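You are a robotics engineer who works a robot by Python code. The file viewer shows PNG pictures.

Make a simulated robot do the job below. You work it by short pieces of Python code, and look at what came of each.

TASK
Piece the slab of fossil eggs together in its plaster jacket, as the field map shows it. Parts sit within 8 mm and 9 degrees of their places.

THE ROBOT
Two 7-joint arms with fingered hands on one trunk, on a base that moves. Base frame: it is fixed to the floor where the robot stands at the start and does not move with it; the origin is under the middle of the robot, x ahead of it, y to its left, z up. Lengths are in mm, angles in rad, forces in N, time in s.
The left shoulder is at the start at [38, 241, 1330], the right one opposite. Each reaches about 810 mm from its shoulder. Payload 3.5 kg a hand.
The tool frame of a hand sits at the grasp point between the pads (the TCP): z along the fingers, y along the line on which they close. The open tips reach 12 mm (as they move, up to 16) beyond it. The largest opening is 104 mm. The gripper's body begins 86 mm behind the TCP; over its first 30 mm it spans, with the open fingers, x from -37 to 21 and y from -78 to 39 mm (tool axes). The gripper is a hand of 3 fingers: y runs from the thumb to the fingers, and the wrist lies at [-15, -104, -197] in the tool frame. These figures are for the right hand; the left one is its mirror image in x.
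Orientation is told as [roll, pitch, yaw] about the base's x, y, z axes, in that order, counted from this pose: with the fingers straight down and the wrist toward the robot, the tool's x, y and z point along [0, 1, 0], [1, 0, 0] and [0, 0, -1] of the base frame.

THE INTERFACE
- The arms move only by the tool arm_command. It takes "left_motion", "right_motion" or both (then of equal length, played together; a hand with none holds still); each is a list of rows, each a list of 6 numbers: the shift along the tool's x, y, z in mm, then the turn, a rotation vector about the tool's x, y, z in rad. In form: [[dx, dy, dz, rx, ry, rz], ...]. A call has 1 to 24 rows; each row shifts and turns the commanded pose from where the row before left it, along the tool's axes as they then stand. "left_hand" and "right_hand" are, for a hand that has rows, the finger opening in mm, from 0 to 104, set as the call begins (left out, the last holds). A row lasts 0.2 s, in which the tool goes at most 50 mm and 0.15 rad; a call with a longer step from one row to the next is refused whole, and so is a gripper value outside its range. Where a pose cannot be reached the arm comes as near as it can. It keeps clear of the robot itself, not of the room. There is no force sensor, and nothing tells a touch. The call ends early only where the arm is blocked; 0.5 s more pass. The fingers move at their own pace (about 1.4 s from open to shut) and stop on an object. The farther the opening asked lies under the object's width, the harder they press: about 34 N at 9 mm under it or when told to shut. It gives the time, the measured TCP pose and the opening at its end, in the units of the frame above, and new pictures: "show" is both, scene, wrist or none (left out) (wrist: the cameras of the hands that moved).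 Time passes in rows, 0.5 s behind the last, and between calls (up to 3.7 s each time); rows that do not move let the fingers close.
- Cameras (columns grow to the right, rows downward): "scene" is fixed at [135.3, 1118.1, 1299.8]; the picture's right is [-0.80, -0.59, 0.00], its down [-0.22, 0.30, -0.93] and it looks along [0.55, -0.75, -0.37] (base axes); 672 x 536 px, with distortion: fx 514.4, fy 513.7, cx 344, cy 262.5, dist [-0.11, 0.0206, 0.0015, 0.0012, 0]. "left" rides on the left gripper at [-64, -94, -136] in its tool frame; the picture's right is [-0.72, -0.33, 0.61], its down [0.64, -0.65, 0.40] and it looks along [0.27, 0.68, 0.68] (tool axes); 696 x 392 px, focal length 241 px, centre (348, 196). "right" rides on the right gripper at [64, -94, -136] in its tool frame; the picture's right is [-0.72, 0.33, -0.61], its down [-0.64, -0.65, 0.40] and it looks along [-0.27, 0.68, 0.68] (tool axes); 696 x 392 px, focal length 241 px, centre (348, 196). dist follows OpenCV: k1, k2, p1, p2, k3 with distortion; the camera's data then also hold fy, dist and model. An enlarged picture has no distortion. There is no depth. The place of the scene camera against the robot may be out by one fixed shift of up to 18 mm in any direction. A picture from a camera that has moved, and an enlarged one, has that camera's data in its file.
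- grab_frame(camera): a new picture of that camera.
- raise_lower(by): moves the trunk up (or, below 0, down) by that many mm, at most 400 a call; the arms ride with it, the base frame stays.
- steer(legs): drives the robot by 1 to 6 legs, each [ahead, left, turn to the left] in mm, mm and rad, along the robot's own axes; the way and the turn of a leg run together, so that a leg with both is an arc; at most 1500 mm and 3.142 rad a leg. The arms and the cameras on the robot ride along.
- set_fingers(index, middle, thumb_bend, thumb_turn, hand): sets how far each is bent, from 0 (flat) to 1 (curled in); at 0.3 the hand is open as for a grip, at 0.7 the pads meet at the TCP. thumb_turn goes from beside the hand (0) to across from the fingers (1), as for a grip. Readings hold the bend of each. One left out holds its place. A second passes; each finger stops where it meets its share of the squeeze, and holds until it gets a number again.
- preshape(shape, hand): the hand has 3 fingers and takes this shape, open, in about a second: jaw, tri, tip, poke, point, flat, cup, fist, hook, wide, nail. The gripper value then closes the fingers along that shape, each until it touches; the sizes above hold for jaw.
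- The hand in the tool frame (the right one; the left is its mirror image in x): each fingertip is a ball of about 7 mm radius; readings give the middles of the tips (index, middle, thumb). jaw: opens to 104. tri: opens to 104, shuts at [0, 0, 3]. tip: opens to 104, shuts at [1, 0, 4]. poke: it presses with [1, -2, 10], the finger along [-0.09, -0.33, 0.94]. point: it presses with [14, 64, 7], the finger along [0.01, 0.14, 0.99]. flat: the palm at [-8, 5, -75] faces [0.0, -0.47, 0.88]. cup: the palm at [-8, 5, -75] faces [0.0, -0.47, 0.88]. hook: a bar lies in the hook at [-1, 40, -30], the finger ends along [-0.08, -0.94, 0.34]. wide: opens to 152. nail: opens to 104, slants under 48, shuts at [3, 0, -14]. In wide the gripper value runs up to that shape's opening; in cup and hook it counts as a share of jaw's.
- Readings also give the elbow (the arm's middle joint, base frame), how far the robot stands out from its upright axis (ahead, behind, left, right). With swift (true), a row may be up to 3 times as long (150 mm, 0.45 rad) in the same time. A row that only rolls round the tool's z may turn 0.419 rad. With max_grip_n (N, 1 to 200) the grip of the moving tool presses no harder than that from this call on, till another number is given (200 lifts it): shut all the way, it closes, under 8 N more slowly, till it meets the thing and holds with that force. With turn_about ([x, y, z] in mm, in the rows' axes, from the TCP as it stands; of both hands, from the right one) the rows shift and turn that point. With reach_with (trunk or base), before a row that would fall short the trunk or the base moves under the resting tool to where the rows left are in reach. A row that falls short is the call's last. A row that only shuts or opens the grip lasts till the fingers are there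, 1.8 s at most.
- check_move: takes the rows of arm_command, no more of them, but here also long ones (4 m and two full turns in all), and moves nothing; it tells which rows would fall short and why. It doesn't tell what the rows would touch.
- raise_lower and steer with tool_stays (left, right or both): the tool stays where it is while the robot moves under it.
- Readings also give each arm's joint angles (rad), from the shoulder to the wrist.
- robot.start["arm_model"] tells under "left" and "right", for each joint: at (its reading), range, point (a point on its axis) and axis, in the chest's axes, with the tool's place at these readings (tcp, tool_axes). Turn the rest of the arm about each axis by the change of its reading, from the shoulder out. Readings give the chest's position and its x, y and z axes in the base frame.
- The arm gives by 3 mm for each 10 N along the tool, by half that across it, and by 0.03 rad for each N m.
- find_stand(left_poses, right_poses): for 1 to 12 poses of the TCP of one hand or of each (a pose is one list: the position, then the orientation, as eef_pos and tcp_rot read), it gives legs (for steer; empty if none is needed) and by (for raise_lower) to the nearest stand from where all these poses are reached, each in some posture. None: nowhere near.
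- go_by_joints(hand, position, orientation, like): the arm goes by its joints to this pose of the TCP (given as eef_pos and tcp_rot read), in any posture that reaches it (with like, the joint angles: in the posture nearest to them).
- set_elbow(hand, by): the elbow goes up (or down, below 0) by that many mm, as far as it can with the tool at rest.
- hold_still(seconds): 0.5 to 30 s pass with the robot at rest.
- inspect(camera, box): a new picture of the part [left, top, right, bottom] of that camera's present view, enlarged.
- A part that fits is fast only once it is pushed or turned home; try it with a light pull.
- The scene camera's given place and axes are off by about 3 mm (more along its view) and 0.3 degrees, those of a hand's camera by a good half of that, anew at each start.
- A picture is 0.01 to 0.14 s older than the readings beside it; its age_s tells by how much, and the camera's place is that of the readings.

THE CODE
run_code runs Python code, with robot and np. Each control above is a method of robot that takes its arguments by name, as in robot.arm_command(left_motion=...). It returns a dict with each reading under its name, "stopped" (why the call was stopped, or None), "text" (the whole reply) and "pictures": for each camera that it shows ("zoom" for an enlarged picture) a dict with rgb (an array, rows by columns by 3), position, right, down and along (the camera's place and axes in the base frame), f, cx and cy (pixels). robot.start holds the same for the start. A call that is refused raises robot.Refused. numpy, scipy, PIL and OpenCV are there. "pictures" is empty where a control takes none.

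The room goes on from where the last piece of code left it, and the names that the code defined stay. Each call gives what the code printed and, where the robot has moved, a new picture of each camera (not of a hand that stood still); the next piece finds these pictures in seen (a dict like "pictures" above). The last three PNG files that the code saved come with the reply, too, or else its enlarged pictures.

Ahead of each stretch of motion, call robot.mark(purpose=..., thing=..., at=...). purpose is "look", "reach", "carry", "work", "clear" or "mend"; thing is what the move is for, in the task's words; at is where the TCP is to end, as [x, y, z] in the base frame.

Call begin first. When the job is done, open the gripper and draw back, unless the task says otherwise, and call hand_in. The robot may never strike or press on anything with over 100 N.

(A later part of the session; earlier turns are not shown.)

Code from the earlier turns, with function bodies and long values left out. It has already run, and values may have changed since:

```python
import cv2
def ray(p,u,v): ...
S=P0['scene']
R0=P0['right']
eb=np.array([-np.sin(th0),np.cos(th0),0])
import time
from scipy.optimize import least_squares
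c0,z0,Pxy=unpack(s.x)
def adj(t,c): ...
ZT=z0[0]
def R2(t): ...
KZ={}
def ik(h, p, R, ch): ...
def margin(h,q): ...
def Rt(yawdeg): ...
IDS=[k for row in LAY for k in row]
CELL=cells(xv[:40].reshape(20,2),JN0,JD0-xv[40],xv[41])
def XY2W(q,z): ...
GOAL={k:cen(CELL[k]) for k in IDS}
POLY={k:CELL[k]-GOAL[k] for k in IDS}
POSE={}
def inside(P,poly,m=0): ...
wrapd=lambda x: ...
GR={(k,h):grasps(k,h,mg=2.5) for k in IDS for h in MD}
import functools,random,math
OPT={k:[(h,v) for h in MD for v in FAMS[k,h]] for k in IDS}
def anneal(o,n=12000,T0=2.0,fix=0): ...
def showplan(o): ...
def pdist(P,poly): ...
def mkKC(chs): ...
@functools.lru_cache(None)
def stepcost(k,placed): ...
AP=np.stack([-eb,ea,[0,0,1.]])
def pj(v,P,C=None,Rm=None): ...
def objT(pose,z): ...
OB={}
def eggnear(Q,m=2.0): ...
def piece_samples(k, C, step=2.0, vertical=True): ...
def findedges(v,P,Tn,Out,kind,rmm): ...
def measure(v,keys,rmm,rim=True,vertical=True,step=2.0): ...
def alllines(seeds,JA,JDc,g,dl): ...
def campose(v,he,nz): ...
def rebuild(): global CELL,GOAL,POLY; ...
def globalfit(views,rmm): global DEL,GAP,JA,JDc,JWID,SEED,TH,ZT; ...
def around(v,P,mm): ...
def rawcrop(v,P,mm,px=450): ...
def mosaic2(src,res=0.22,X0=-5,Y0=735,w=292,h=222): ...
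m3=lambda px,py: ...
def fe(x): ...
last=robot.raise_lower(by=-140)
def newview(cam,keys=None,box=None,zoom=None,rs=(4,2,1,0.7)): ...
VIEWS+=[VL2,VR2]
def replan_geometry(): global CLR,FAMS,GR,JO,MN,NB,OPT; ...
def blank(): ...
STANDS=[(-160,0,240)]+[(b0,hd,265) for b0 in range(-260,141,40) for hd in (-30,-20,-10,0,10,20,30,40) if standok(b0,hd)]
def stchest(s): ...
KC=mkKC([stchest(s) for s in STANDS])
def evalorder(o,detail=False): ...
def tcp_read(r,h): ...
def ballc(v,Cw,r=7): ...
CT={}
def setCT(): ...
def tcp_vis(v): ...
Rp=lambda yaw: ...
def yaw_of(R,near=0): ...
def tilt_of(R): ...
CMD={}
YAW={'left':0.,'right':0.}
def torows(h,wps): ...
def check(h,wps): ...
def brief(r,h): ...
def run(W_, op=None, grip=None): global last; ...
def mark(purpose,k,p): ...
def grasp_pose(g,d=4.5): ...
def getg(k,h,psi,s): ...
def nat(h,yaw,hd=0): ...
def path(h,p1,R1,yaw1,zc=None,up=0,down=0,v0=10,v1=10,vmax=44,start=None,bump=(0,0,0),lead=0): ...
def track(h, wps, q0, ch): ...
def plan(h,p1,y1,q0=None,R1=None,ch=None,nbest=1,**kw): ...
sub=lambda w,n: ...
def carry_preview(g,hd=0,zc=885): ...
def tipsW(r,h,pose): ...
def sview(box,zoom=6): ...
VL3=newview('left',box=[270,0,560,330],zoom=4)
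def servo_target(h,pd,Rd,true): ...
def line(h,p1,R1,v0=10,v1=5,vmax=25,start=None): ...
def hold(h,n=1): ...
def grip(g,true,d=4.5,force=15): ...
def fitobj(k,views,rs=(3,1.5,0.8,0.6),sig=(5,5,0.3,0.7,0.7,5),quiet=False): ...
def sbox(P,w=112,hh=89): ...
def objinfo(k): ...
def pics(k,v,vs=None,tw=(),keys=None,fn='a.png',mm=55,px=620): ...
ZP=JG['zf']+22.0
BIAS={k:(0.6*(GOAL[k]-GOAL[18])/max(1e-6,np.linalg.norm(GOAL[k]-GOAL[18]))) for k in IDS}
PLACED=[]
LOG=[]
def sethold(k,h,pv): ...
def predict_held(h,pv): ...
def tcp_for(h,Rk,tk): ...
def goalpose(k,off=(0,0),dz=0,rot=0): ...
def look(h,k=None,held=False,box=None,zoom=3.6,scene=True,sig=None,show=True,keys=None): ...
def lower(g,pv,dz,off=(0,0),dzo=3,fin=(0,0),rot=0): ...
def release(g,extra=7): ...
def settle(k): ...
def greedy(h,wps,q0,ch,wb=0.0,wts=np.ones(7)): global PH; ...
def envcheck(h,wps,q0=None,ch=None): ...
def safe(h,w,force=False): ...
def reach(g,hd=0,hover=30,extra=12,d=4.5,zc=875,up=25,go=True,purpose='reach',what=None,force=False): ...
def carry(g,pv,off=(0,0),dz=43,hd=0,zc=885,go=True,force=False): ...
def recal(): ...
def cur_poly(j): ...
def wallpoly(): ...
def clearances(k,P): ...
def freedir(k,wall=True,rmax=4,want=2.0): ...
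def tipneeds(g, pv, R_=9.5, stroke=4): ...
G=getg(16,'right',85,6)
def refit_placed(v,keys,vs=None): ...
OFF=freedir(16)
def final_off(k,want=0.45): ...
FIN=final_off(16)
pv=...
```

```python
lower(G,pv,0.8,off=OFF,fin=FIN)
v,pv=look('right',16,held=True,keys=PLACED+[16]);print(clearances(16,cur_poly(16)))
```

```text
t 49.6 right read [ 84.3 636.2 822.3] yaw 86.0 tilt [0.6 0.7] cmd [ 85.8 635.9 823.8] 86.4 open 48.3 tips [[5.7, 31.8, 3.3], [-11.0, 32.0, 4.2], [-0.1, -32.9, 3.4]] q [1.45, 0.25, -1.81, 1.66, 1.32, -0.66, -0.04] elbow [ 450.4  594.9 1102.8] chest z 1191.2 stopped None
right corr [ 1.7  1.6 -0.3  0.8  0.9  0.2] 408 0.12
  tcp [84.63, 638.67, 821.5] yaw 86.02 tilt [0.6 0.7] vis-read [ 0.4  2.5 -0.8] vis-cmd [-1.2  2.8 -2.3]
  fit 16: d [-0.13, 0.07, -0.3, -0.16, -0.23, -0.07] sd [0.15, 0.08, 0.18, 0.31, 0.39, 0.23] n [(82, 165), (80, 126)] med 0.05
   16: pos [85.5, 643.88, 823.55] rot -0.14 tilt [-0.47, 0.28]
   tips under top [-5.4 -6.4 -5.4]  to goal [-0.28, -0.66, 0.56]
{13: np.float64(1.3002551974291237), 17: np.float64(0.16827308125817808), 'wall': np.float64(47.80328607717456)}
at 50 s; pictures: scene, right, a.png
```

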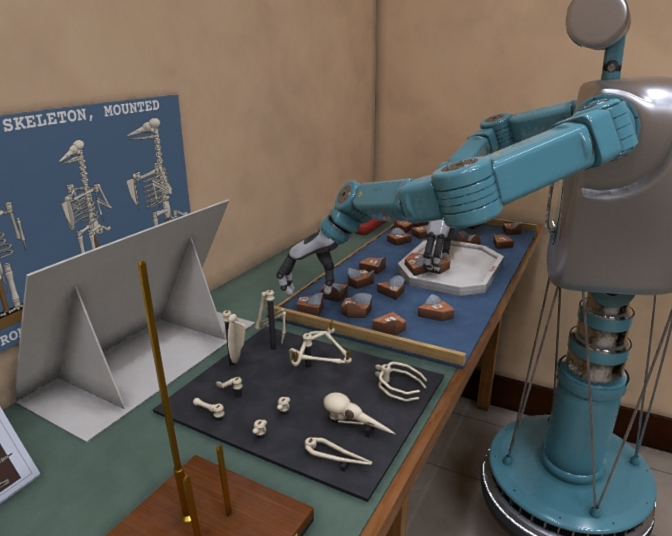

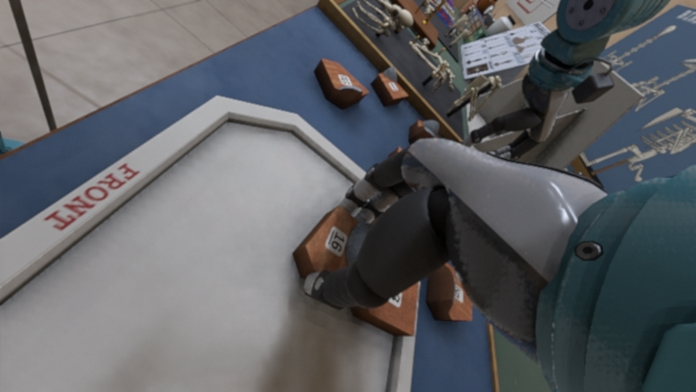

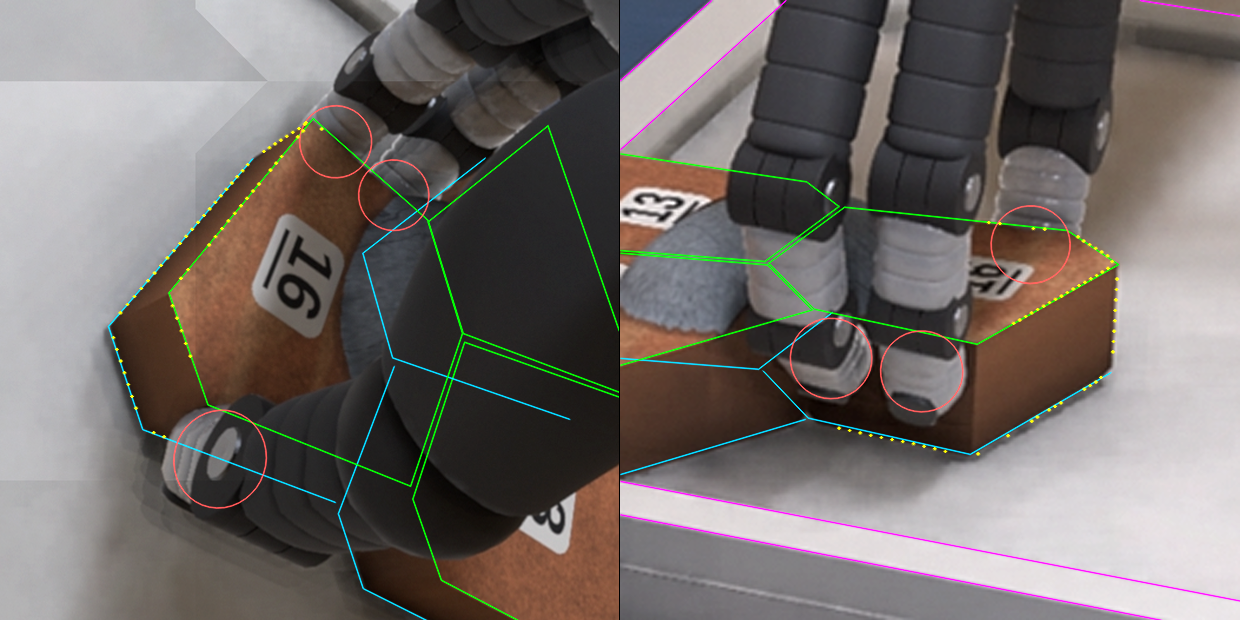

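```python
def grip(g,true,d=4.5,force=15):
    h=g['h'];p,y=grasp_pose(g,d);p1,R1=servo_target(h,p,Rp(y),true)
    mark('reach',g['k'],p);run({h:line(h,p1,R1)});run({h:hold(h,4)},op={h:0},grip=force)
def listg(k,h,psi):
    for g in GR[k,h]:
        if abs(wrapd(g['psi']-psi))<3 and g['s']%2==0:
            print(f"   s {g['s']:.0f} mg {g['mg']:.1f} skew {g['skew']:.0f} w {g['w']:.1f} H",{j:round(x) for j,x in g['H'].items() if j in PLACED},'dist',round(min([pdist(g['balls']+GOAL[k],cur_poly(j)).min() for j in PLACED]),1),'M',{j:round(x,1) for j,x in g['M'].items() if j not in PLACED})
release(G);settle(16);listg(11,'right',-5)
G=getg(11,'right',-5,-2)
if reach(G):
    v,pv=look('right',11,scene=False,sig=(1,1,0.2,0.2,0.2,1));refit_placed(v,PLACED,sview([390,225,510,300]))
```

```text
t 50.8 right read [ 84.9 637.1 823.8] yaw 86.0 tilt [0.6 0.7] cmd [ 85.8 635.9 823.8] 86.4 open 63.4 tips [[5.9, 38.4, 4.0], [-11.3, 39.1, 4.2], [-0.7, -39.3, 3.2]] q [1.45, 0.25, -1.81, 1.66, 1.32, -0.66, -0.04] elbow [ 450.4  594.9 1102.8] chest z 1191.2 stopped None
   s -12 mg 2.6 skew 1 w 48.2 H {} dist 28.6 M {}
   s -10 mg 4.6 skew 1 w 48.2 H {} dist 26.6 M {}
   s -8 mg 6.6 skew 1 w 48.3 H {} dist 24.6 M {}
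   s -6 mg 8.6 skew 1 w 48.3 H {} dist 22.6 M {}
   s -4 mg 10.6 skew 1 w 48.3 H {} dist 20.7 M {}
   s -2 mg 12.6 skew 1 w 48.3 H {} dist 18.7 M {}
   s 0 mg 14.6 skew 1 w 48.4 H {} dist 16.7 M {}
   s 2 mg 14.0 skew 1 w 48.4 H {} dist 14.7 M {}
   s 4 mg 12.0 skew 1 w 48.4 H {} dist 12.8 M {}
   s 6 mg 10.0 skew 1 w 48.4 H {} dist 10.8 M {}
   s 8 mg 8.0 skew 1 w 48.5 H {} dist 8.8 M {}
   s 10 mg 6.0 skew 1 w 48.5 H {13: 4} dist 6.8 M {}
   s 12 mg 4.0 skew 1 w 48.5 H {13: 6} dist 4.9 M {}
 plan right: cost 4.5 margin 0.31 bump 0,0 lead 0 rows 13 q end [1.2, 0.65, -1.33, 1.55, 1.79, -1.68, -1.86] elbow [ 564.1  535.7 1069.3] maxX 567
  env ok n 13/13 elbow X 453..570 zmin 1109 wrist/cam X 176..439 Ymax 735 minmargin 0.48 qend [1.42, 0.67, -1.64, 1.55, 1.96, -1.5, -1.91]
t 51.6 right read [ 85.3 637.  848.5] yaw 86.0 tilt [0.6 0.7] cmd [ 85.9 635.9 850.1] 86.4 open 63.8 tips [[5.9, 38.4, 4.0], [-11.3, 39.1, 4.2], [-0.7, -39.3, 3.2]] q [1.49, 0.27, -1.78, 1.71, 1.34, -0.71, -0.02] elbow [ 454.5  597.2 1118.6] chest z 1191.3 stopped None
t 54.4 right read [341.1 633.1 837.7] yaw 156.7 tilt [ 0.  -0.1] cmd [342.9 632.7 838.3] 156.7 open 61.3 tips [[5.6, 36.8, 4.3], [-10.7, 35.7, 4.2], [0.0, -38.1, 3.1]] q [1.44, 0.66, -1.68, 1.55, 1.98, -1.49, -1.92] elbow [ 566.   553.5 1117.4] chest z 1191.5 stopped None
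right corr [-0.1  3.1 -1.8 -2.1  5.4  0.8] 209 0.066
  tcp [341.94, 635.54, 836.66] yaw 156.70 tilt [-0.2 -0.1] vis-read [ 0.8  2.4 -1. ] vis-cmd [-0.9  2.8 -1.7]
  fit 11: d [0.02, -0.06, -0.02, 0.03, 0.13, 0.07] sd [0.12, 0.18, 0.18, 0.2, 0.18, 0.34] n [(80, 125)] med 0.06
   11: pos [344.44, 631.17, 808.82] rot 162.16 tilt [0.13, -0.03]
   tips under top [23.6 23.7 24.6]  to goal [207.19, -22.01, -14.17]
   13: off nominal [0.38, 0.39] rot 0.56 moved [0.05, -0.05, 0.09] sd [0.22, 0.17, 0.53] n 86 med 0.03
   17: off nominal [-0.64, -0.63] rot -0.66 moved [-0.51, -0.28, -0.39] sd [0.3, 0.21, 0.38] n 84 med 0.04
   16: off nominal [-0.6, -0.57] rot -0.23 moved [0.12, -0.31, -0.09] sd [0.2, 0.14, 0.57] n 138 med 0.03
at 54 s; pictures: scene, right, a.png
```

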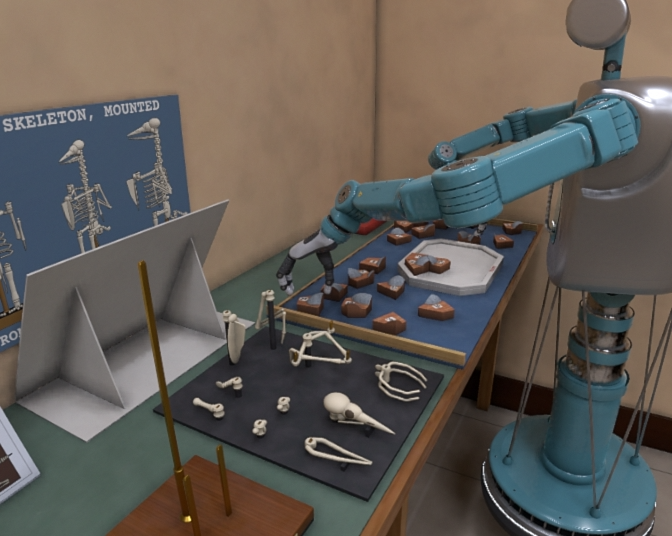

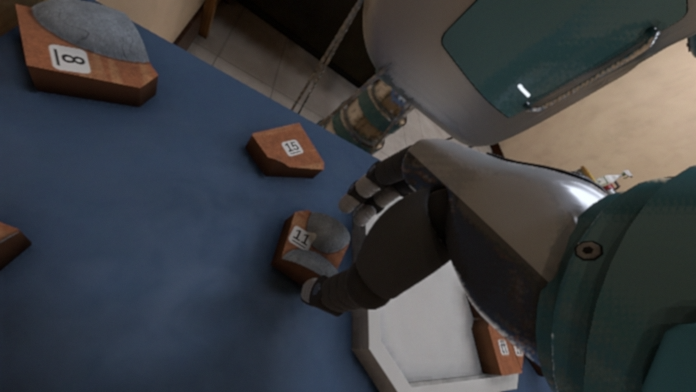

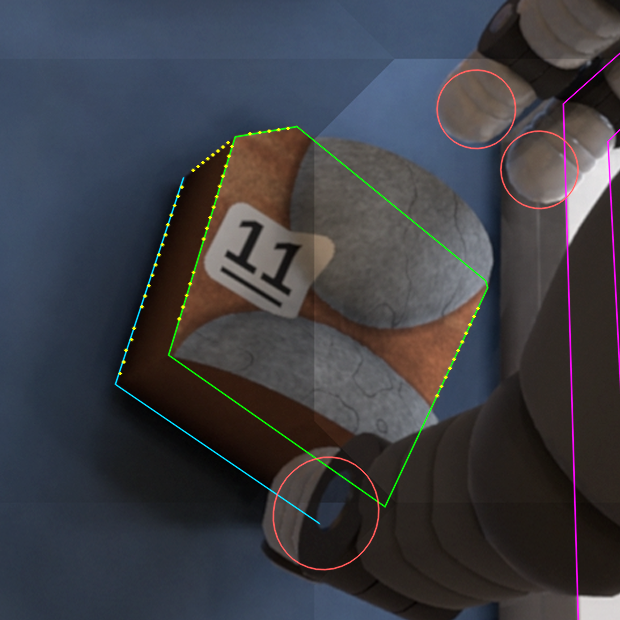

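```python
def pick_and_carry(g,pv,d=6,hd=0,wall=True,force=15,dz=43,envforce=False):
    global OFF,FIN
    h,k=g['h'],g['k'];grip(g,pv,d,force);v,pv=look(h,k);sethold(k,h,pv);OFF=freedir(k,wall);FIN=final_off(k);tipneeds(g,pv)
    R,t=OB[k];dep=((tipsW(last,h,pv)-t)@R)[:,2]
    if abs(last[h+'_grip_width']-g['w']+6)>4 or dep.max()>-2.3 or R[2,2]<np.cos(np.radians(2.5)): print('CHECK GRIP');return v,pv
    if carry(g,pv,off=OFF,hd=hd,dz=dz,force=envforce): v,pv=look(h,k,held=True,keys=PLACED+[k]);sethold(k,h,pv)
    return v,pv
v,pv=pick_and_carry(G,pv)
```

```text
t 55.4 right read [341.9 631.4 808.1] yaw 156.7 tilt [-0.   0.1] cmd [343.8 629.8 808.5] 156.8 open 61.3 tips [[5.6, 36.8, 4.3], [-10.7, 35.7, 4.2], [0.0, -38.1, 3.1]] q [1.38, 0.65, -1.69, 1.5, 1.94, -1.45, -1.96] elbow [ 560.4  552.4 1100.9] chest z 1191.4 stopped None
t 57.2 right read [342.1 631.5 808. ] yaw 156.6 tilt [ 0.1 -0.1] cmd [343.8 629.8 808.5] 156.8 open 42.5 tips [[5.6, 27.1, 5.3], [-10.9, 28.5, 4.1], [0.3, -30.0, 2.8]] q [1.38, 0.65, -1.69, 1.51, 1.94, -1.45, -1.96] elbow [ 560.4  552.4 1100.9] chest z 1191.4 stopped None
right corr [ 0.   1.7 -0.5 -2.   1.2 -1. ] 111 0.03
  tcp [342.87, 631.95, 805.97] yaw 156.57 tilt [-0.   0.1] vis-read [ 0.7  0.5 -2. ] vis-cmd [-1.   2.1 -2.5]
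  fit 11: d [0.21, 0.55, 0.08, -0.03, 0.27, -0.42] sd [0.14, 0.18, 0.25, 0.59, 0.36, 0.48] n [(61, 124), (15, 57)] med 0.03
   11: pos [344.65, 631.72, 808.9] rot 161.75 tilt [0.39, 0.0]
   tips under top [-8.3 -7.2 -5.7]  to goal [207.41, -21.46, -14.09]
  at goal {13: 0.17, 16: 1.41, 'wall': 46.0} offset [ 1.  -1.7] clr 2.1
  final offset [ 0.2 -0.2] {13: 0.45, 16: 1.57}
  tip needs [{}, {}, {}]
 plan right: cost 6.4 margin 0.17 bump 60,50 lead 0 rows 25 q end [0.34, -0.21, -0.8, 1.96, -0.5, -1.79, 0.68] elbow [318.9 386.1 908.1] maxX 569
  env ok n 25/25 elbow X 426..572 zmin 1050 wrist/cam X 70..440 Ymax 732 minmargin 0.18 qend [1.24, 0.17, -1.58, 1.96, 0.47, -1.81, 1.76]
t 63.2 right read [139.3 651.7 864.1] yaw -5.5 tilt [0.3 0.4] cmd [140.7 650.3 864.8] -5.2 open 41.0 tips [[6.4, 26.7, 3.7], [-10.9, 28.5, 4.1], [-1.1, -30.1, 2.4]] q [1.32, 0.16, -1.66, 1.96, 0.54, -1.77, 1.84] elbow [ 423.6  586.2 1070.4] chest z 1191.3 stopped None
right corr [-1.2 -0.4 -1.2  0.8 -2.2 -3.8] 490 0.121
  tcp [139.03, 652.4, 863.22] yaw -5.59 tilt [0.3 0.4] vis-read [-0.3  0.7 -0.9] vis-cmd [-1.6  2.1 -1.6]
  fit 11: d [0.08, -0.23, -0.23, -0.08, -0.91, 1.48] sd [0.14, 0.19, 0.26, 0.63, 0.48, 0.57] n [(55, 125), (77, 123)] med 0.08
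   11: pos [137.36, 651.86, 865.94] rot 1.07 tilt [-0.98, 0.2]
   tips under top [-6.4 -7.2 -5.1]  to goal [0.12, -1.32, 42.95]
at 63 s; pictures: scene, right, a.png
```

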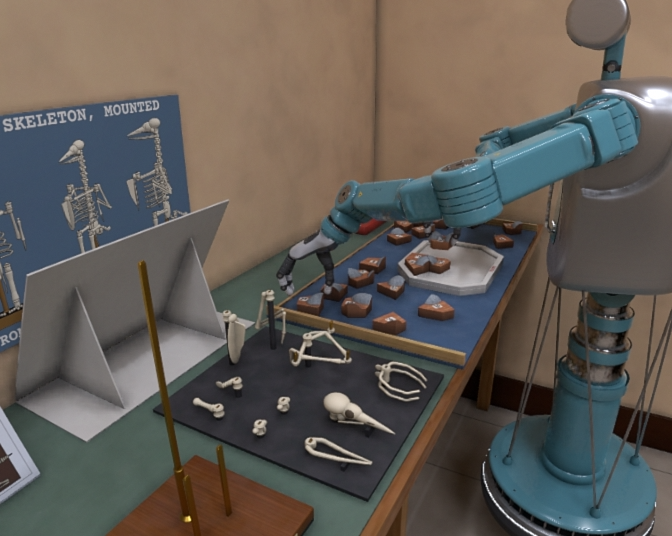

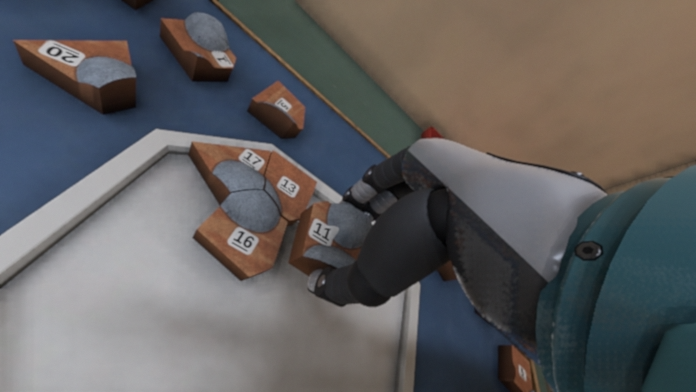

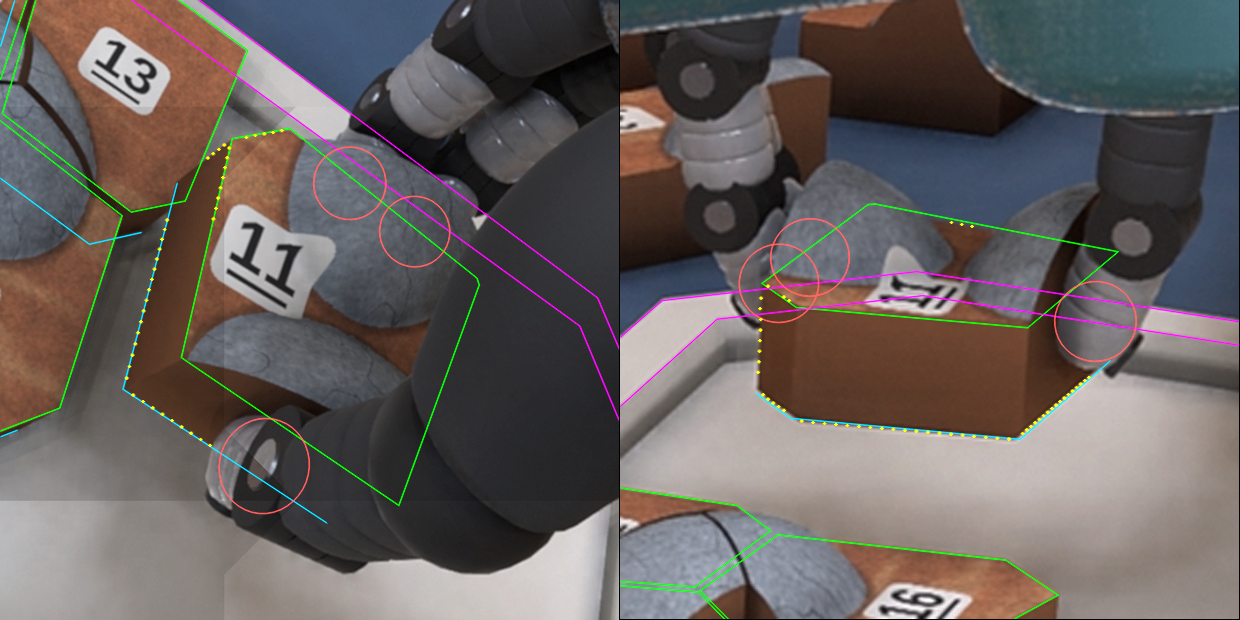

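```python
def look(h,k=None,held=False,box=None,zoom=3.6,scene=True,sig=None,show=True,keys=None):
    global VS
    if held: predict_held(h,tcp_read(last,h))
    ks=[j for j in IDS if j!=k]
    v=newview(h,keys=ks,box=box or ([215,0,696,392] if h=='left' else [0,0,481,392]),zoom=zoom);pv=tcp_vis(v);vs=None
    LOG.append((h,CMD[h],pv,tcp_read(last,h),v['C'].copy(),v['Rm'].copy()))
    print(f'  tcp {np.round(pv[0],2).tolist()} yaw {yaw_of(pv[1],YAW[h]):.2f} tilt {tilt_of(pv[1])[:2]} vis-read {pv[0]-tcp_read(last,h)[0]} vis-cmd {pv[0]-CMD[h][0]}')
    if k is not None:
        if held: predict_held(h,pv)
        if scene: vs=VS=sview(sbox(OB[k][1]-[0,0,5]))
        fitobj(k,[v]+([vs] if scene else []),sig=sig or ((2.5,2.5,1.2,2,2,5) if held else (5,5,0.3,1,1,6)));print('  ',objinfo(k))
        tw=tipsW(last,h,pv);R,t=OB[k];print('   tips under top',((tw-t)@R)[:,2],' to goal',np.round(t-np.r_[GOAL[k]+BIAS[k],ZP],2).tolist())
        if show: pics(k,v,vs,tw,keys=keys,px=500)
        else: blank()
    else: blank()
    return v,pv
fitobj(11,[v,sview(sbox(OB[11][1]-[0,0,5]))],sig=(2.5,2.5,1.2,2,2,5));print(objinfo(11));sethold(11,'right',pv)
lower(G,pv,0.8,off=OFF,fin=FIN)
v,pv=look('right',11,held=True,keys=PLACED+[11]);print(clearances(11,cur_poly(11)))
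```

```text
fit 11: d [0.12, 0.1, -0.19, 0.5, 0.31, 0.87] sd [0.14, 0.19, 0.26, 0.68, 0.49, 0.66] n [(55, 125), (81, 123)] med 0.07
11: pos [137.48, 651.96, 865.74] rot 1.94 tilt [-0.66, -0.31]
t 65.1 right read [138.2 652.4 821.9] yaw -7.1 tilt [0.5 1.3] cmd [140.6 651.2 822.8] -7.1 open 41.1 tips [[6.4, 26.7, 3.7], [-10.8, 26.8, 3.6], [0.7, -30.9, 2.3]] q [1.25, 0.16, -1.72, 1.88, 0.46, -1.69, 1.88] elbow [ 423.9  574.8 1049.2] chest z 1191.3 stopped None
right corr [ 0.1 -1.8 -0.9  2.5 -0.8 -2.5] 404 0.132
  tcp [139.72, 653.02, 821.11] yaw -7.31 tilt [0.4 1.3] vis-read [ 1.5  0.7 -0.8] vis-cmd [-0.9  1.8 -1.7]
  fit 11: d [-0.58, 0.41, -0.57, -0.2, -0.71, -2.26] sd [0.23, 0.34, 0.41, 1.62, 0.66, 0.79] n [(39, 94), (9, 47)] med 0.01
   11: pos [137.62, 653.03, 823.09] rot -2.04 tilt [-0.46, -0.11]
   tips under top [-5.8 -6.2 -4. ]  to goal [0.38, -0.15, 0.1]
{13: np.float64(0.2568783103935175), 16: np.float64(1.249541263064259), 'wall': np.float64(45.46455853670557)}
at 65 s; pictures: scene, right, a.png
```

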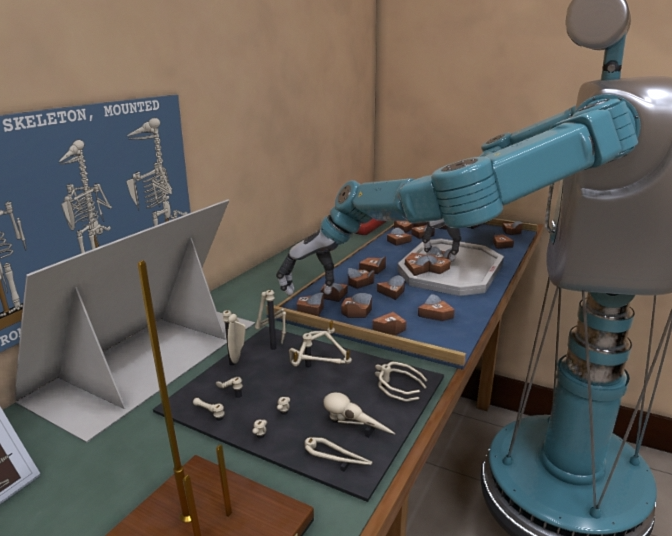

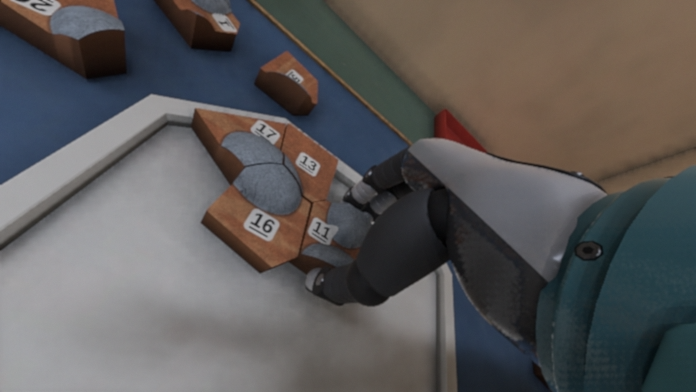

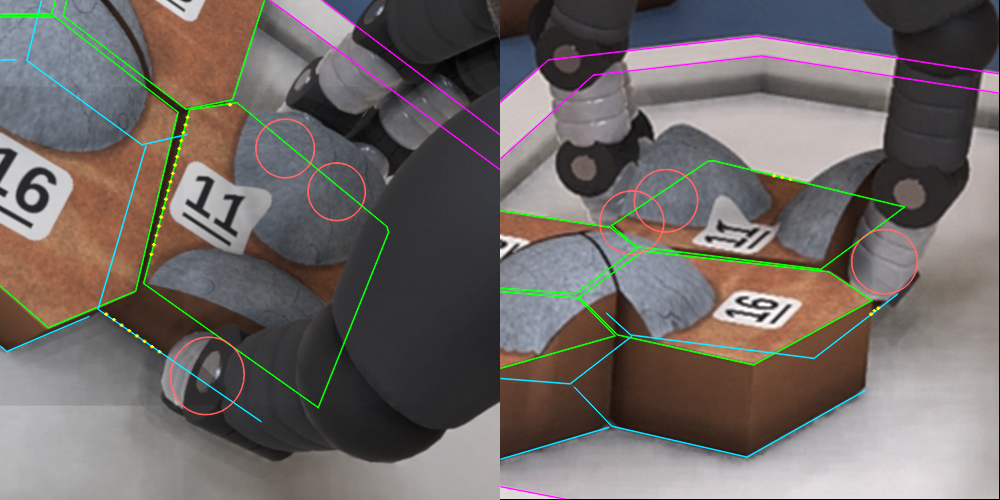

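```python
LAB={17:(276,158),13:(446,196),19:(604,104),9:(898,202),4:(1124,173),14:(158,394),16:(417,452),11:(582,380),7:(868,412),2:(1171,423),3:(121,604),12:(447,662),18:(567,610),1:(808,668),15:(1157,600),10:(226,830),5:(468,845),8:(747,881),6:(909,862),20:(1152,766)}
LAB={k:np.r_[m3(*q)-GOAL[k],0] for k,q in LAB.items()};LW=np.array([9.35,7.45])
_ps=piece_samples;_fe=findedges
def label_samples(k,step=1.5):
    out=[];R=R2(LAB[k][2])
    for i,(n,e,a,b) in enumerate((((1,0),(0,1),LW[0],LW[1]),((0,1),(-1,0),LW[1],LW[0]),((-1,0),(0,-1),LW[0],LW[1]),((0,-1),(1,0),LW[1],LW[0]))):
        n=R@n;e=R@e
        for s in np.arange(-(b-3),b-2.99,step): out.append(np.r_[LAB[k][:2]+n*a+e*s,0,e,0,n,0,5,20+i])
    out=np.array(out);return out[~eggnear(out[:,:2]+GOAL[k],1.5)&inside(out[:,:2],POLY[k],-1.0)]
USELAB=set(IDS)
def piece_samples(k,C,step=2.0,vertical=True):
    S_=_ps(k,C,step,vertical)
    return np.vstack([S_,label_samples(k,step*0.7)]) if k in USELAB else S_
def findedges(v,P,Tn,Out,kind,rmm):
    m=kind==5
    ok,q,n,dep=_fe(v,P,Tn,np.where(m[:,None],-Out,Out),np.where(m,0,kind),rmm)
    if m.any():
        g=np.clip((q-n*-4).astype(np.float32),-5,30000);g2=np.clip((q-n*4).astype(np.float32),-5,30000)
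        a=cv2.remap(v['rgb'],g[None,:,0],g[None,:,1],cv2.INTER_LINEAR)[0].astype(float);b=cv2.remap(v['rgb'],g2[None,:,0],g2[None,:,1],cv2.INTER_LINEAR)[0].astype(float)
        ok&=~m|(a[:,2]>b[:,2]+25)
    return ok,q,n,dep
OBcur=dict(OB)
POSE0={k:POSE[k].copy() for k in IDS}
for k in IDS: OB[k]=objT(POSE0[k],ZT)
for k in IDS:
    for r in (1.5,0.8):
        Ms=[]
        for vv in VIEWS+([VL3] if True else []):
            for m in measure(vv,[k],r,False,False,1.5):
                s=m['kind']==5
                if s.sum()>2: Ms.append((vv,m['L'][s],m['q'][s],m['n'][s],m['dep'][s]/vv['f']*(0.4 if vv['cam']=='scene' else 1),m['e'][s]))
        if not Ms: break
        R,t=OB[k];c=LAB[k][:2]
        def f(x): return np.r_[np.concatenate([((pj(vv,np.c_[(L[:,:2]-c)@R2(x[2]/10).T+c+x[:2],L[:,2]]@R.T+t)[0]-q)*n).sum(1)*w for vv,L,q,n,w,e in Ms]),x*[0.02,0.02,0.3]]
        s=least_squares(f,np.zeros(3),loss='cauchy',f_scale=0.2);LAB[k]=LAB[k]+s.x/[1,1,10]
    ee=np.concatenate([m[5] for m in Ms]) if Ms else []
    print(k,np.round(LAB[k][:2],1).tolist(),round(np.degrees(LAB[k][2]),2),len(ee),len(set(ee)),round(np.median(np.abs(s.fun)),2),round(np.mean(s.fun[:-3]),2),[m[0]['cam'][0] for m in Ms].__len__(),end=' | ')
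OB.update(OBcur)
```

```text
17 [4.7, 14.1] 0.13 102 3 0.03 0.0 4 | 13 [0.1, -6.6] 0.6 21 2 0.03 -0.09 2 | 19 [-14.6, 11.3] -0.02 17 2 0.01 -0.02 2 | 9 [0.3, -6.6] 8.49 20 2 0.07 -0.13 3 | 4 [-0.1, 1.5] 0.07 123 4 0.05 0.02 4 | 14 [-0.0, -0.5] 0.28 240 4 0.1 0.11 6 | 16 [-0.1, -8.3] 0.14 211 4 0.05 -0.03 7 | 11 [-14.5, -1.1] 0.56 65 4 0.05 0.07 4 | 7 [-4.1, -1.2] 0.05 87 4 0.04 0.07 3 | 2 [5.8, -7.6] 0.58 227 4 0.07 0.06 7 | 3 [-5.0, 2.5] 0.13 275 4 0.08 0.07 7 | 12 [16.8, -8.3] 1.16 21 3 0.03 0.02 1 | 18 [-13.3, -1.7] -0.12 71 3 0.02 -0.01 5 | 1 [-17.9, -9.9] 0.03 147 3 0.07 0.07 7 | 15 [-0.1, -0.5] 0.16 214 4 0.06 0.06 5 | 10 [0.0, -0.4] 0.32 180 4 0.04 0.0 5 | 5 [0.1, -0.5] 0.11 175 4 0.04 0.03 7 | 8 [11.0, -10.5] 0.6 45 4 0.03 0.04 2 | 6 [0.1, -0.4] -0.07 105 4 0.03 -0.02 3 | 20 [14.9, 3.1] 0.43 94 3 0.02 0.05 4 |
at 65 s; pictures: none, as the robot has not moved
```

```python
def fitlabel(k,views):
    for r in (2.0,0.8):
        Ms=[]
        for vv in views:
            for m in measure(vv,[k],r,False,False,1.5):
                s=m['kind']==5
                if s.sum()>2: Ms.append((vv,m['L'][s],m['q'][s],m['n'][s],m['dep'][s]/vv['f']*(0.4 if vv['cam']=='scene' else 1),m['e'][s]))
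        if not Ms: return
        R,t=OB[k]
        f=lambda x:np.r_[np.concatenate([((pj(vv,(L+np.r_[x,0])@R.T+t)[0]-q)*n).sum(1)*w for vv,L,q,n,w,e in Ms]),x*0.05]
        s=least_squares(f,np.zeros(2),loss='cauchy',f_scale=0.2);LAB[k][:2]+=s.x
    print('   label',k,np.round(LAB[k][:2],2).tolist(),len(s.fun)-2,round(np.median(np.abs(s.fun)),2))
for k in IDS: LAB[k][2]=np.radians(0.15)
LAB[9][:2]=m3(898,202)-GOAL[9]
USELAB-={9,13}
fitobj(13,[v],sig=(0.7,0.7,0.05,0.05,0.05,1));settle(13);USELAB.add(13);fitlabel(13,[v])
fitobj(11,[v,VS],sig=(2.5,2.5,0.5,1,1,5));print(objinfo(11),OB[11][1][:2]-GOAL[11]);refit_placed(v,PLACED,VS)
print(clearances(11,cur_poly(11)));pics(11,v,VS,keys=PLACED+[11],mm=50,px=650)
```

```text
fit 13: d [-0.34, 0.56, 0.01, 0.0, -0.0, 0.1] sd [0.07, 0.15, 0.05, 0.05, 0.05, 0.24] n [(67, 91)] med 0.04
   label 13 [0.16, -6.59] 12 0.03
  fit 11: d [-0.13, -0.11, 0.18, 0.12, 0.32, 0.08] sd [0.16, 0.24, 0.3, 0.61, 0.56, 0.45] n [(59, 116), (17, 71)] med 0.03
11: pos [137.49, 652.92, 823.26] rot -1.97 tilt [-0.14, -0.23] [0.3 0.3]
   13: off nominal [0.1, 0.41] rot 0.55 moved [0.06, -0.54, -0.12] sd [0.06, 0.14, 0.22] n 156 med 0.05
   17: off nominal [-0.35, -0.72] rot -0.53 moved [0.29, -0.09, 0.13] sd [0.07, 0.07, 0.2] n 247 med 0.09
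   16: off nominal [-0.48, -0.76] rot -0.35 moved [0.12, -0.2, -0.12] sd [0.05, 0.05, 0.2] n 300 med 0.08
{13: np.float64(0.47001005587793543), 16: np.float64(1.0733726941181487), 'wall': np.float64(45.602076329535066)}
at 65 s; pictures: a.png
```

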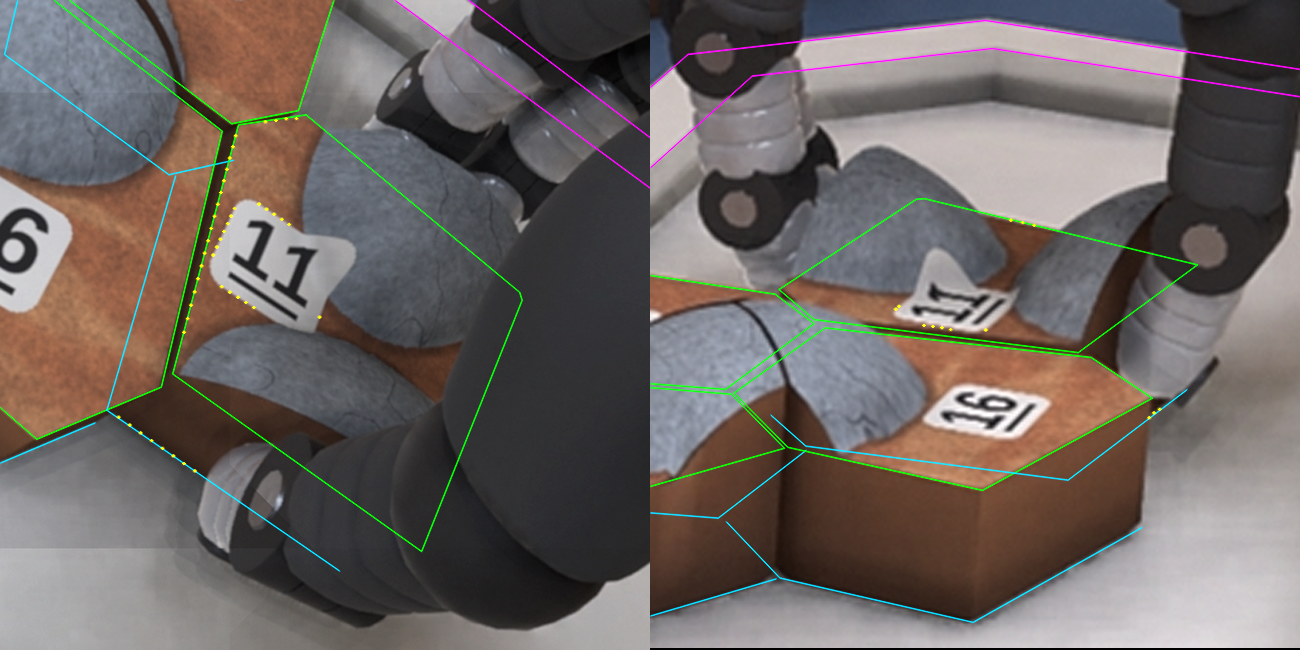

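```python
def trim(g,pv,dz,fin,rot=0):
    h=g['h'];k=g['k'];sethold(k,h,pv);p,R=servo_target(h,*tcp_for(h,*goalpose(k,fin,dz,rot)),pv)
    mark('carry',k,p);run({h:line(h,p,R,v0=4,v1=4,vmax=8)})
trim(G,pv,0.6,(0.1,-0.1))
v,pv=look('right',11,held=True,keys=PLACED+[11]);print(clearances(11,cur_poly(11)))
```

```text
t 65.8 right read [137.8 652.5 822. ] yaw -5.6 tilt [0.8 1.2] cmd [140.5 651.5 823.2] -5.2 open 41.1 tips [[6.4, 26.7, 3.7], [-10.8, 26.8, 3.6], [0.7, -30.9, 2.3]] q [1.26, 0.17, -1.72, 1.88, 0.47, -1.67, 1.86] elbow [ 425.8  576.9 1053.6] chest z 1191.3 stopped None
right corr [ 0.1 -1.1 -0.2  1.7 -0.6 -6.2] 477 0.083
  tcp [139.17, 653.77, 821.25] yaw -5.95 tilt [0.8 1. ] vis-read [ 1.4  1.3 -0.7] vis-cmd [-1.3  2.3 -1.9]
  fit 11: d [-0.15, -0.14, 0.18, 0.41, 0.53, 0.2] sd [0.13, 0.2, 0.25, 0.71, 0.51, 0.46] n [(58, 115), (17, 68)] med 0.02
   11: pos [136.79, 653.49, 823.58] rot -0.40 tilt [0.19, -0.22]
   tips under top [-6.4 -6.5 -4.1]  to goal [-0.46, 0.31, 0.59]
{13: np.float64(-0.21615478580633862), 16: np.float64(0.9855586527034745), 'wall': np.float64(45.5489455268397)}
at 66 s; pictures: scene, a.png
```

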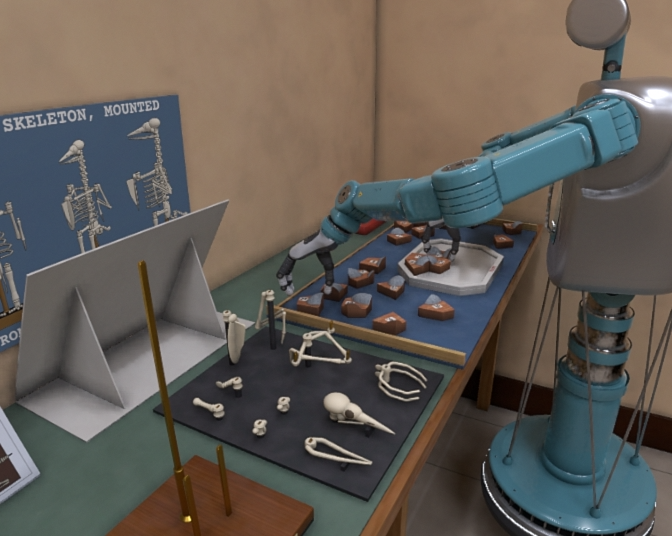

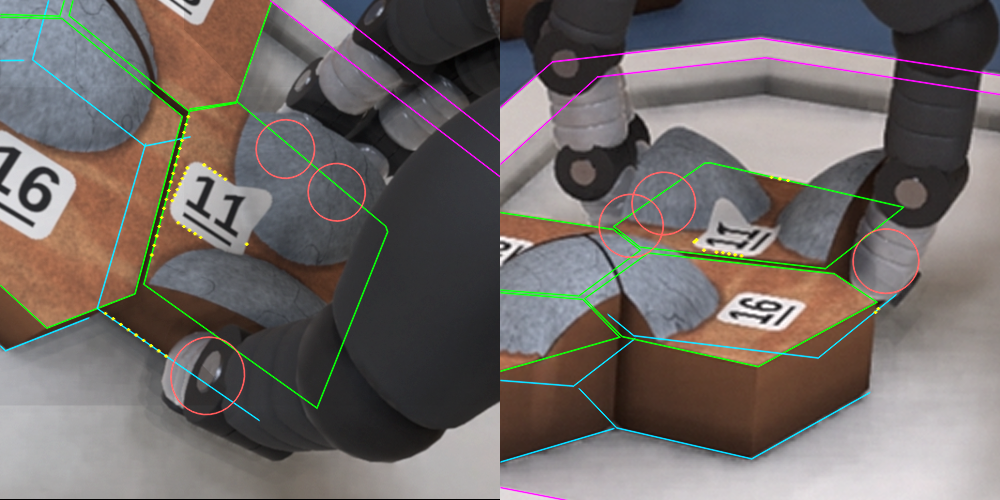

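```python
release(G);settle(11)
for i,(h,vv) in enumerate(OPT[8]): print(h,round(vv[0]['psi']),KC[8][i,0].round(1))
# wall position from the corner line
for vv,(u_,v_) in ((S,(375.5,120)),):
    a=adj(vv,c0['S']);o1,d1=ray(a,u_,v_)
rr=adj(R0,c0['R0']);o2,d2=ray(rr,550,70);s=np.linalg.solve(np.stack([d1[:2],-d2[:2]],1),(o2-o1)[:2]);print('corner',AP@(o1+d1*s[0]))
G8=getg(8,'right',17,0);p,y=grasp_pose(G8);y=nat('right',y)
for o in plan('right',p+[0,0,30],y,zc=875,up=25,down=10,v1=14,nbest=8): print(o[2:5],round(o[0],1),end='');envcheck('right',o[5])
blank()
```

```text
t 67.1 right read [139.8 652.5 822.8] yaw -5.5 tilt [0.8 1.1] cmd [140.5 651.5 823.2] -5.2 open 56.0 tips [[5.5, 35.7, 4.0], [-10.7, 34.5, 3.4], [1.6, -36.5, 3.2]] q [1.26, 0.17, -1.72, 1.88, 0.47, -1.67, 1.85] elbow [ 425.8  576.9 1053.6] chest z 1191.3 stopped None
left 17 151.5
left 92 99.9
left -180 100.2
left -97 99.0
right 17 0.9
right 92 151.2
right -180 100.2
right -97 2.4
corner [ 703.8 1106.5 1084.1]
 plan right: cost 12.5 margin 0.11 bump 30,0 lead 0.7 rows 22 q end [0.31, 1.05, -0.3, 1.84, 1.65, -1.87, -1.91] elbow [ 660.6  362.7 1038. ] maxX 665
(30, 0, 0.7) 12.5  env RISK n 22/22 elbow X 427..691 zmin 1057 wrist/cam X 71..631 Ymax 658 minmargin 0.28 qend [1.52, 1.32, -1.87, 1.84, 2.02, -1.37, -2.05]
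(60, 50, 0.7) 12.7  env RISK n 23/23 elbow X 427..691 zmin 1057 wrist/cam X 71..631 Ymax 673 minmargin 0.28 qend [1.47, 1.33, -1.81, 1.84, 2.01, -1.38, -2.04]
(0, 0, 0.7) 12.8  env RISK n 22/22 elbow X 427..691 zmin 1057 wrist/cam X 71..631 Ymax 637 minmargin 0.24 qend [1.6, 1.32, -1.96, 1.84, 2.03, -1.35, -2.06]
(60, 50, 0) 13.1  env RISK n 22/22 elbow X 427..691 zmin 1057 wrist/cam X 71..631 Ymax 641 minmargin 0.28 qend [1.55, 1.32, -1.9, 1.84, 2.02, -1.36, -2.05]
(60, -50, 0.7) 13.1  env RISK n 22/22 elbow X 427..691 zmin 1057 wrist/cam X 71..631 Ymax 695 minmargin 0.28 qend [1.41, 1.33, -1.74, 1.84, 1.99, -1.39, -2.04]
(0, 60, 0.7) 13.2  env RISK n 23/23 elbow X 427..690 zmin 1057 wrist/cam X 71..631 Ymax 631 minmargin 0.26 qend [1.62, 1.31, -1.99, 1.84, 2.04, -1.34, -2.06]
(90, 0, 0.7) 13.3  env RISK n 23/23 elbow X 427..691 zmin 1057 wrist/cam X 71..631 Ymax 711 minmargin 0.28 qend [1.41, 1.33, -1.74, 1.84, 1.99, -1.39, -2.04]
(60, 0, 0.7) 13.4  env RISK n 23/23 elbow X 427..691 zmin 1057 wrist/cam X 71..631 Ymax 684 minmargin 0.28 qend [1.47, 1.33, -1.81, 1.84, 2.01, -1.38, -2.04]
at 67 s; pictures: scene, right
```

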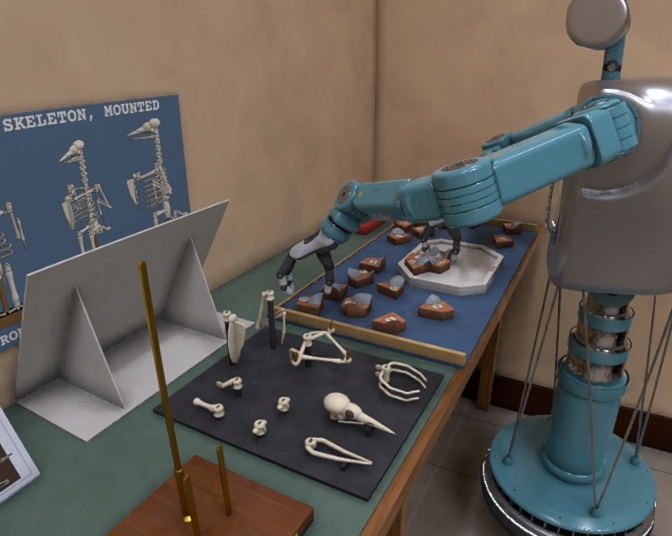

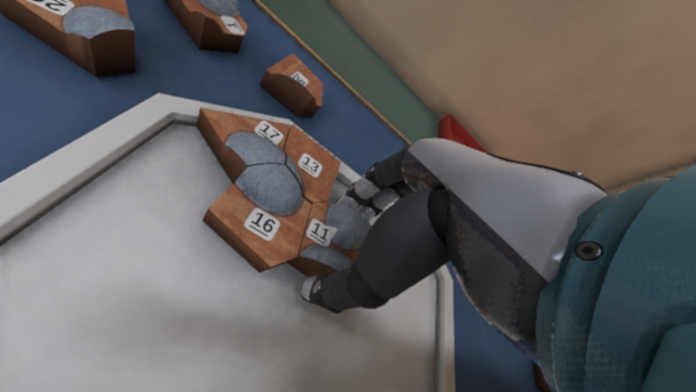

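```python
def posecost(h,xy,z,yaw,ch):
    p=XY2W(xy,z);R=Rt(yaw);q,E=ik(h,p,R,ch)
    if not len(q): return 99
    mg=margin(h,q);EX=-(E@eb)
    base=(mg>0.03)&(q[:,1]<1.6)&(q[:,3]>0.42)&(q[:,5]<-0.15)
    ok=base&(mg>0.08)&(E[:,2]>905)&(EX<590)
    if not ok.any(): return 99
    if max(-(p+R@KZ[h]['wt'])@eb,-(p+R@CT[h][0])@eb)>635: return 99
    c=4*np.clip(0.3-mg,0,1)+2*np.clip(0.75-q[:,3],0,1)+np.clip(q[:,1]-0.9,0,1)+np.clip(0.0-q[:,1],0,1)*2
    return c[ok].min()+np.clip(EX[base].max()-610,0,999)/15
POSE={k:POSE0[k] for k in IDS}
KC=mkKC([stchest(s) for s in STANDS]);stepcost.cache_clear();DONE=list(PLACED);S0=0
REM=[k for k in IDS if k not in DONE];B=[];t0=time.time()
for i in range(14):
    o=REM[:];random.shuffle(o);B.append(anneal(o,12000))
print([float(round(b[0],1)) for b in sorted(B)],time.time()-t0)
for b in sorted(B)[:3]: showplan(b[1]);print()
```

```text
[35.9, 36.4, 36.5, 36.5, 36.8, 36.9, 36.9, 37.0, 37.1, 37.1, 37.1, 37.3, 37.3, 37.3] 96.33854532241821
12 (-160, 0, 240) left pick 24 place -86 s -4 skew -8 mg 7 H 0 clr 5.6 cost 0.0 kin 0.0
18 (100, 0, 265) right pick 15 place 94 s 2 skew -9 mg 7 H 8 clr 3.9 cost 0.6 kin 0.0
5 (100, 0, 265) right pick -7 place 87 s 2 skew 5 mg 7 H 0 clr 4.8 cost 0.5 kin 0.5
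19 (100, 0, 265) right pick 14 place 93 s -5 skew -7 mg 8 H 8 clr 4.4 cost 0.6 kin 0.0
8 (100, 0, 265) right pick -59 place -180 s 5 skew 17 mg 6 H 8 clr 4.3 cost 2.6 kin 1.2
6 (-220, 0, 265) left pick -25 place -180 s -5 skew 5 mg 15 H 0 clr 5.6 cost 1.2 kin 1.2
20 (-220, 0, 265) left pick 69 place -132 s -5 skew 3 mg 6 H 0 clr 5.6 cost 0.0 kin 0.0
1 (-220, 0, 265) left pick 69 place -85 s 3 skew -9 mg 6 H 10 clr 1.6 cost 5.0 kin 0.0
7 (-220, 0, 265) right pick 176 place -4 s -4 skew 6 mg 10 H 8 clr 3.7 cost 1.7 kin 1.1
15 (-220, 0, 265) left pick -134 place 3 s -5 skew -24 mg 11 H 8 clr 3.6 cost 2.6 kin 0.2
2 (-220, 0, 265) right pick 147 place 6 s -5 skew -3 mg 14 H 8 clr 4.0 cost 1.3 kin 0.7
10 (-140, 30, 265) left pick -17 place 21 s -3 skew -21 mg 6 H 0 clr 4.8 cost 1.5 kin 0.2
3 (-140, 30, 265) right pick 58 place -5 s -1 skew 25 mg 12 H 8 clr 4.5 cost 3.0 kin 0.4
9 (-140, 30, 265) right pick 166 place 176 s -6 skew 4 mg 7 H 8 clr 3.6 cost 0.9 kin 0.2
4 (-140, 30, 265) right pick 161 place 89 s 3 skew 2 mg 3 H 9 clr 3.8 cost 2.5 kin 0.1
14 (-140, 30, 265) right pick 178 place 90 s 9 skew -5 mg 6 H 8 clr 1.5 cost 5.4 kin 0.2

18 (100, 0, 265) right pick 15 place 94 s 2 skew -9 mg 7 H 0 clr 4.8 cost 0.0 kin 0.0
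12 (100, 0, 265) left pick 24 place -86 s -1 skew -8 mg 6 H 9 clr 4.4 cost 1.1 kin 0.0
5 (100, 0, 265) right pick -7 place 87 s 2 skew 5 mg 7 H 0 clr 4.8 cost 0.5 kin 0.5
19 (100, 0, 265) right pick 14 place 93 s -5 skew -7 mg 8 H 8 clr 4.4 cost 0.6 kin 0.0
8 (100, 0, 265) right pick -59 place -180 s 5 skew 17 mg 6 H 8 clr 4.3 cost 2.6 kin 1.2
6 (-220, 0, 265) left pick -25 place -180 s -5 skew 5 mg 15 H 0 clr 5.6 cost 1.2 kin 1.2
20 (-220, 0, 265) left pick 69 place -132 s -5 skew 3 mg 6 H 0 clr 5.6 cost 0.0 kin 0.0
1 (-220, 0, 265) left pick 69 place -85 s 3 skew -9 mg 6 H 10 clr 1.6 cost 5.0 kin 0.0
7 (-220, 0, 265) right pick 176 place -4 s -4 skew 6 mg 10 H 8 clr 3.7 cost 1.7 kin 1.1
15 (-220, 0, 265) left pick -134 place 3 s -5 skew -24 mg 11 H 8 clr 3.6 cost 2.6 kin 0.2
10 (-140, 30, 265) left pick -17 place 21 s -3 skew -21 mg 6 H 0 clr 4.8 cost 1.5 kin 0.2
3 (-140, 30, 265) right pick 58 place -5 s -1 skew 25 mg 12 H 8 clr 4.5 cost 3.0 kin 0.4
14 (-140, 30, 265) right pick 178 place 90 s 9 skew -5 mg 6 H 8 clr 1.5 cost 5.4 kin 0.2
2 (-140, 30, 265) right pick -36 place -177 s -5 skew 3 mg 12 H 8 clr 4.0 cost 1.3 kin 0.7
9 (-140, 30, 265) right pick 166 place 176 s -6 skew 4 mg 7 H 8 clr 3.6 cost 0.9 kin 0.2
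4 (-140, 30, 265) right pick 161 place 89 s 3 skew 2 mg 3 H 9 clr 3.8 cost 2.5 kin 0.1

12 (-160, 0, 240) left pick 24 place -86 s -4 skew -8 mg 7 H 0 clr 5.6 cost 0.0 kin 0.0
18 (100, 0, 265) right pick 15 place 94 s 2 skew -9 mg 7 H 8 clr 3.9 cost 0.6 kin 0.0
19 (100, 0, 265) right pick 14 place 93 s -5 skew -7 mg 8 H 8 clr 4.4 cost 0.6 kin 0.0
7 (100, 0, 265) right pick 2 place -178 s -5 skew -6 mg 11 H 0 clr 5.3 cost 1.3 kin 1.3
5 (100, 0, 265) right pick -7 place 87 s 2 skew 5 mg 7 H 0 clr 4.8 cost 0.5 kin 0.5
9 (100, 0, 265) right pick -10 place 0 s 3 skew -4 mg 14 H 8 clr 3.9 cost 0.6 kin 0.0
8 (100, 0, 265) right pick -59 place -180 s 5 skew 17 mg 6 H 8 clr 4.3 cost 2.6 kin 1.2
6 (-220, 0, 265) left pick -25 place -180 s -5 skew 5 mg 15 H 0 clr 5.6 cost 1.2 kin 1.2
20 (-220, 0, 265) left pick 69 place -132 s -5 skew 3 mg 6 H 0 clr 5.6 cost 0.0 kin 0.0
1 (-220, 0, 265) left pick 69 place -85 s 3 skew -9 mg 6 H 10 clr 0.7 cost 6.9 kin 0.0
15 (-220, 0, 265) left pick -134 place 3 s -5 skew -24 mg 11 H 8 clr 3.6 cost 2.6 kin 0.2
10 (-220, 30, 265) left pick -17 place 21 s -3 skew -21 mg 6 H 0 clr 4.8 cost 1.4 kin 0.1
2 (-220, 30, 265) right pick -36 place -177 s -5 skew 3 mg 12 H 8 clr 3.9 cost 1.2 kin 0.6
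4 (-220, 30, 265) right pick 161 place 89 s 3 skew 2 mg 3 H 9 clr 3.8 cost 2.5 kin 0.2
3 (-220, 30, 265) right pick 58 place -5 s -1 skew 25 mg 12 H 8 clr 4.5 cost 2.8 kin 0.2
14 (-220, 30, 265) right pick 178 place 90 s 9 skew -5 mg 6 H 8 clr 1.5 cost 5.4 kin 0.2
at 67 s; pictures: none, as the robot has not moved
```

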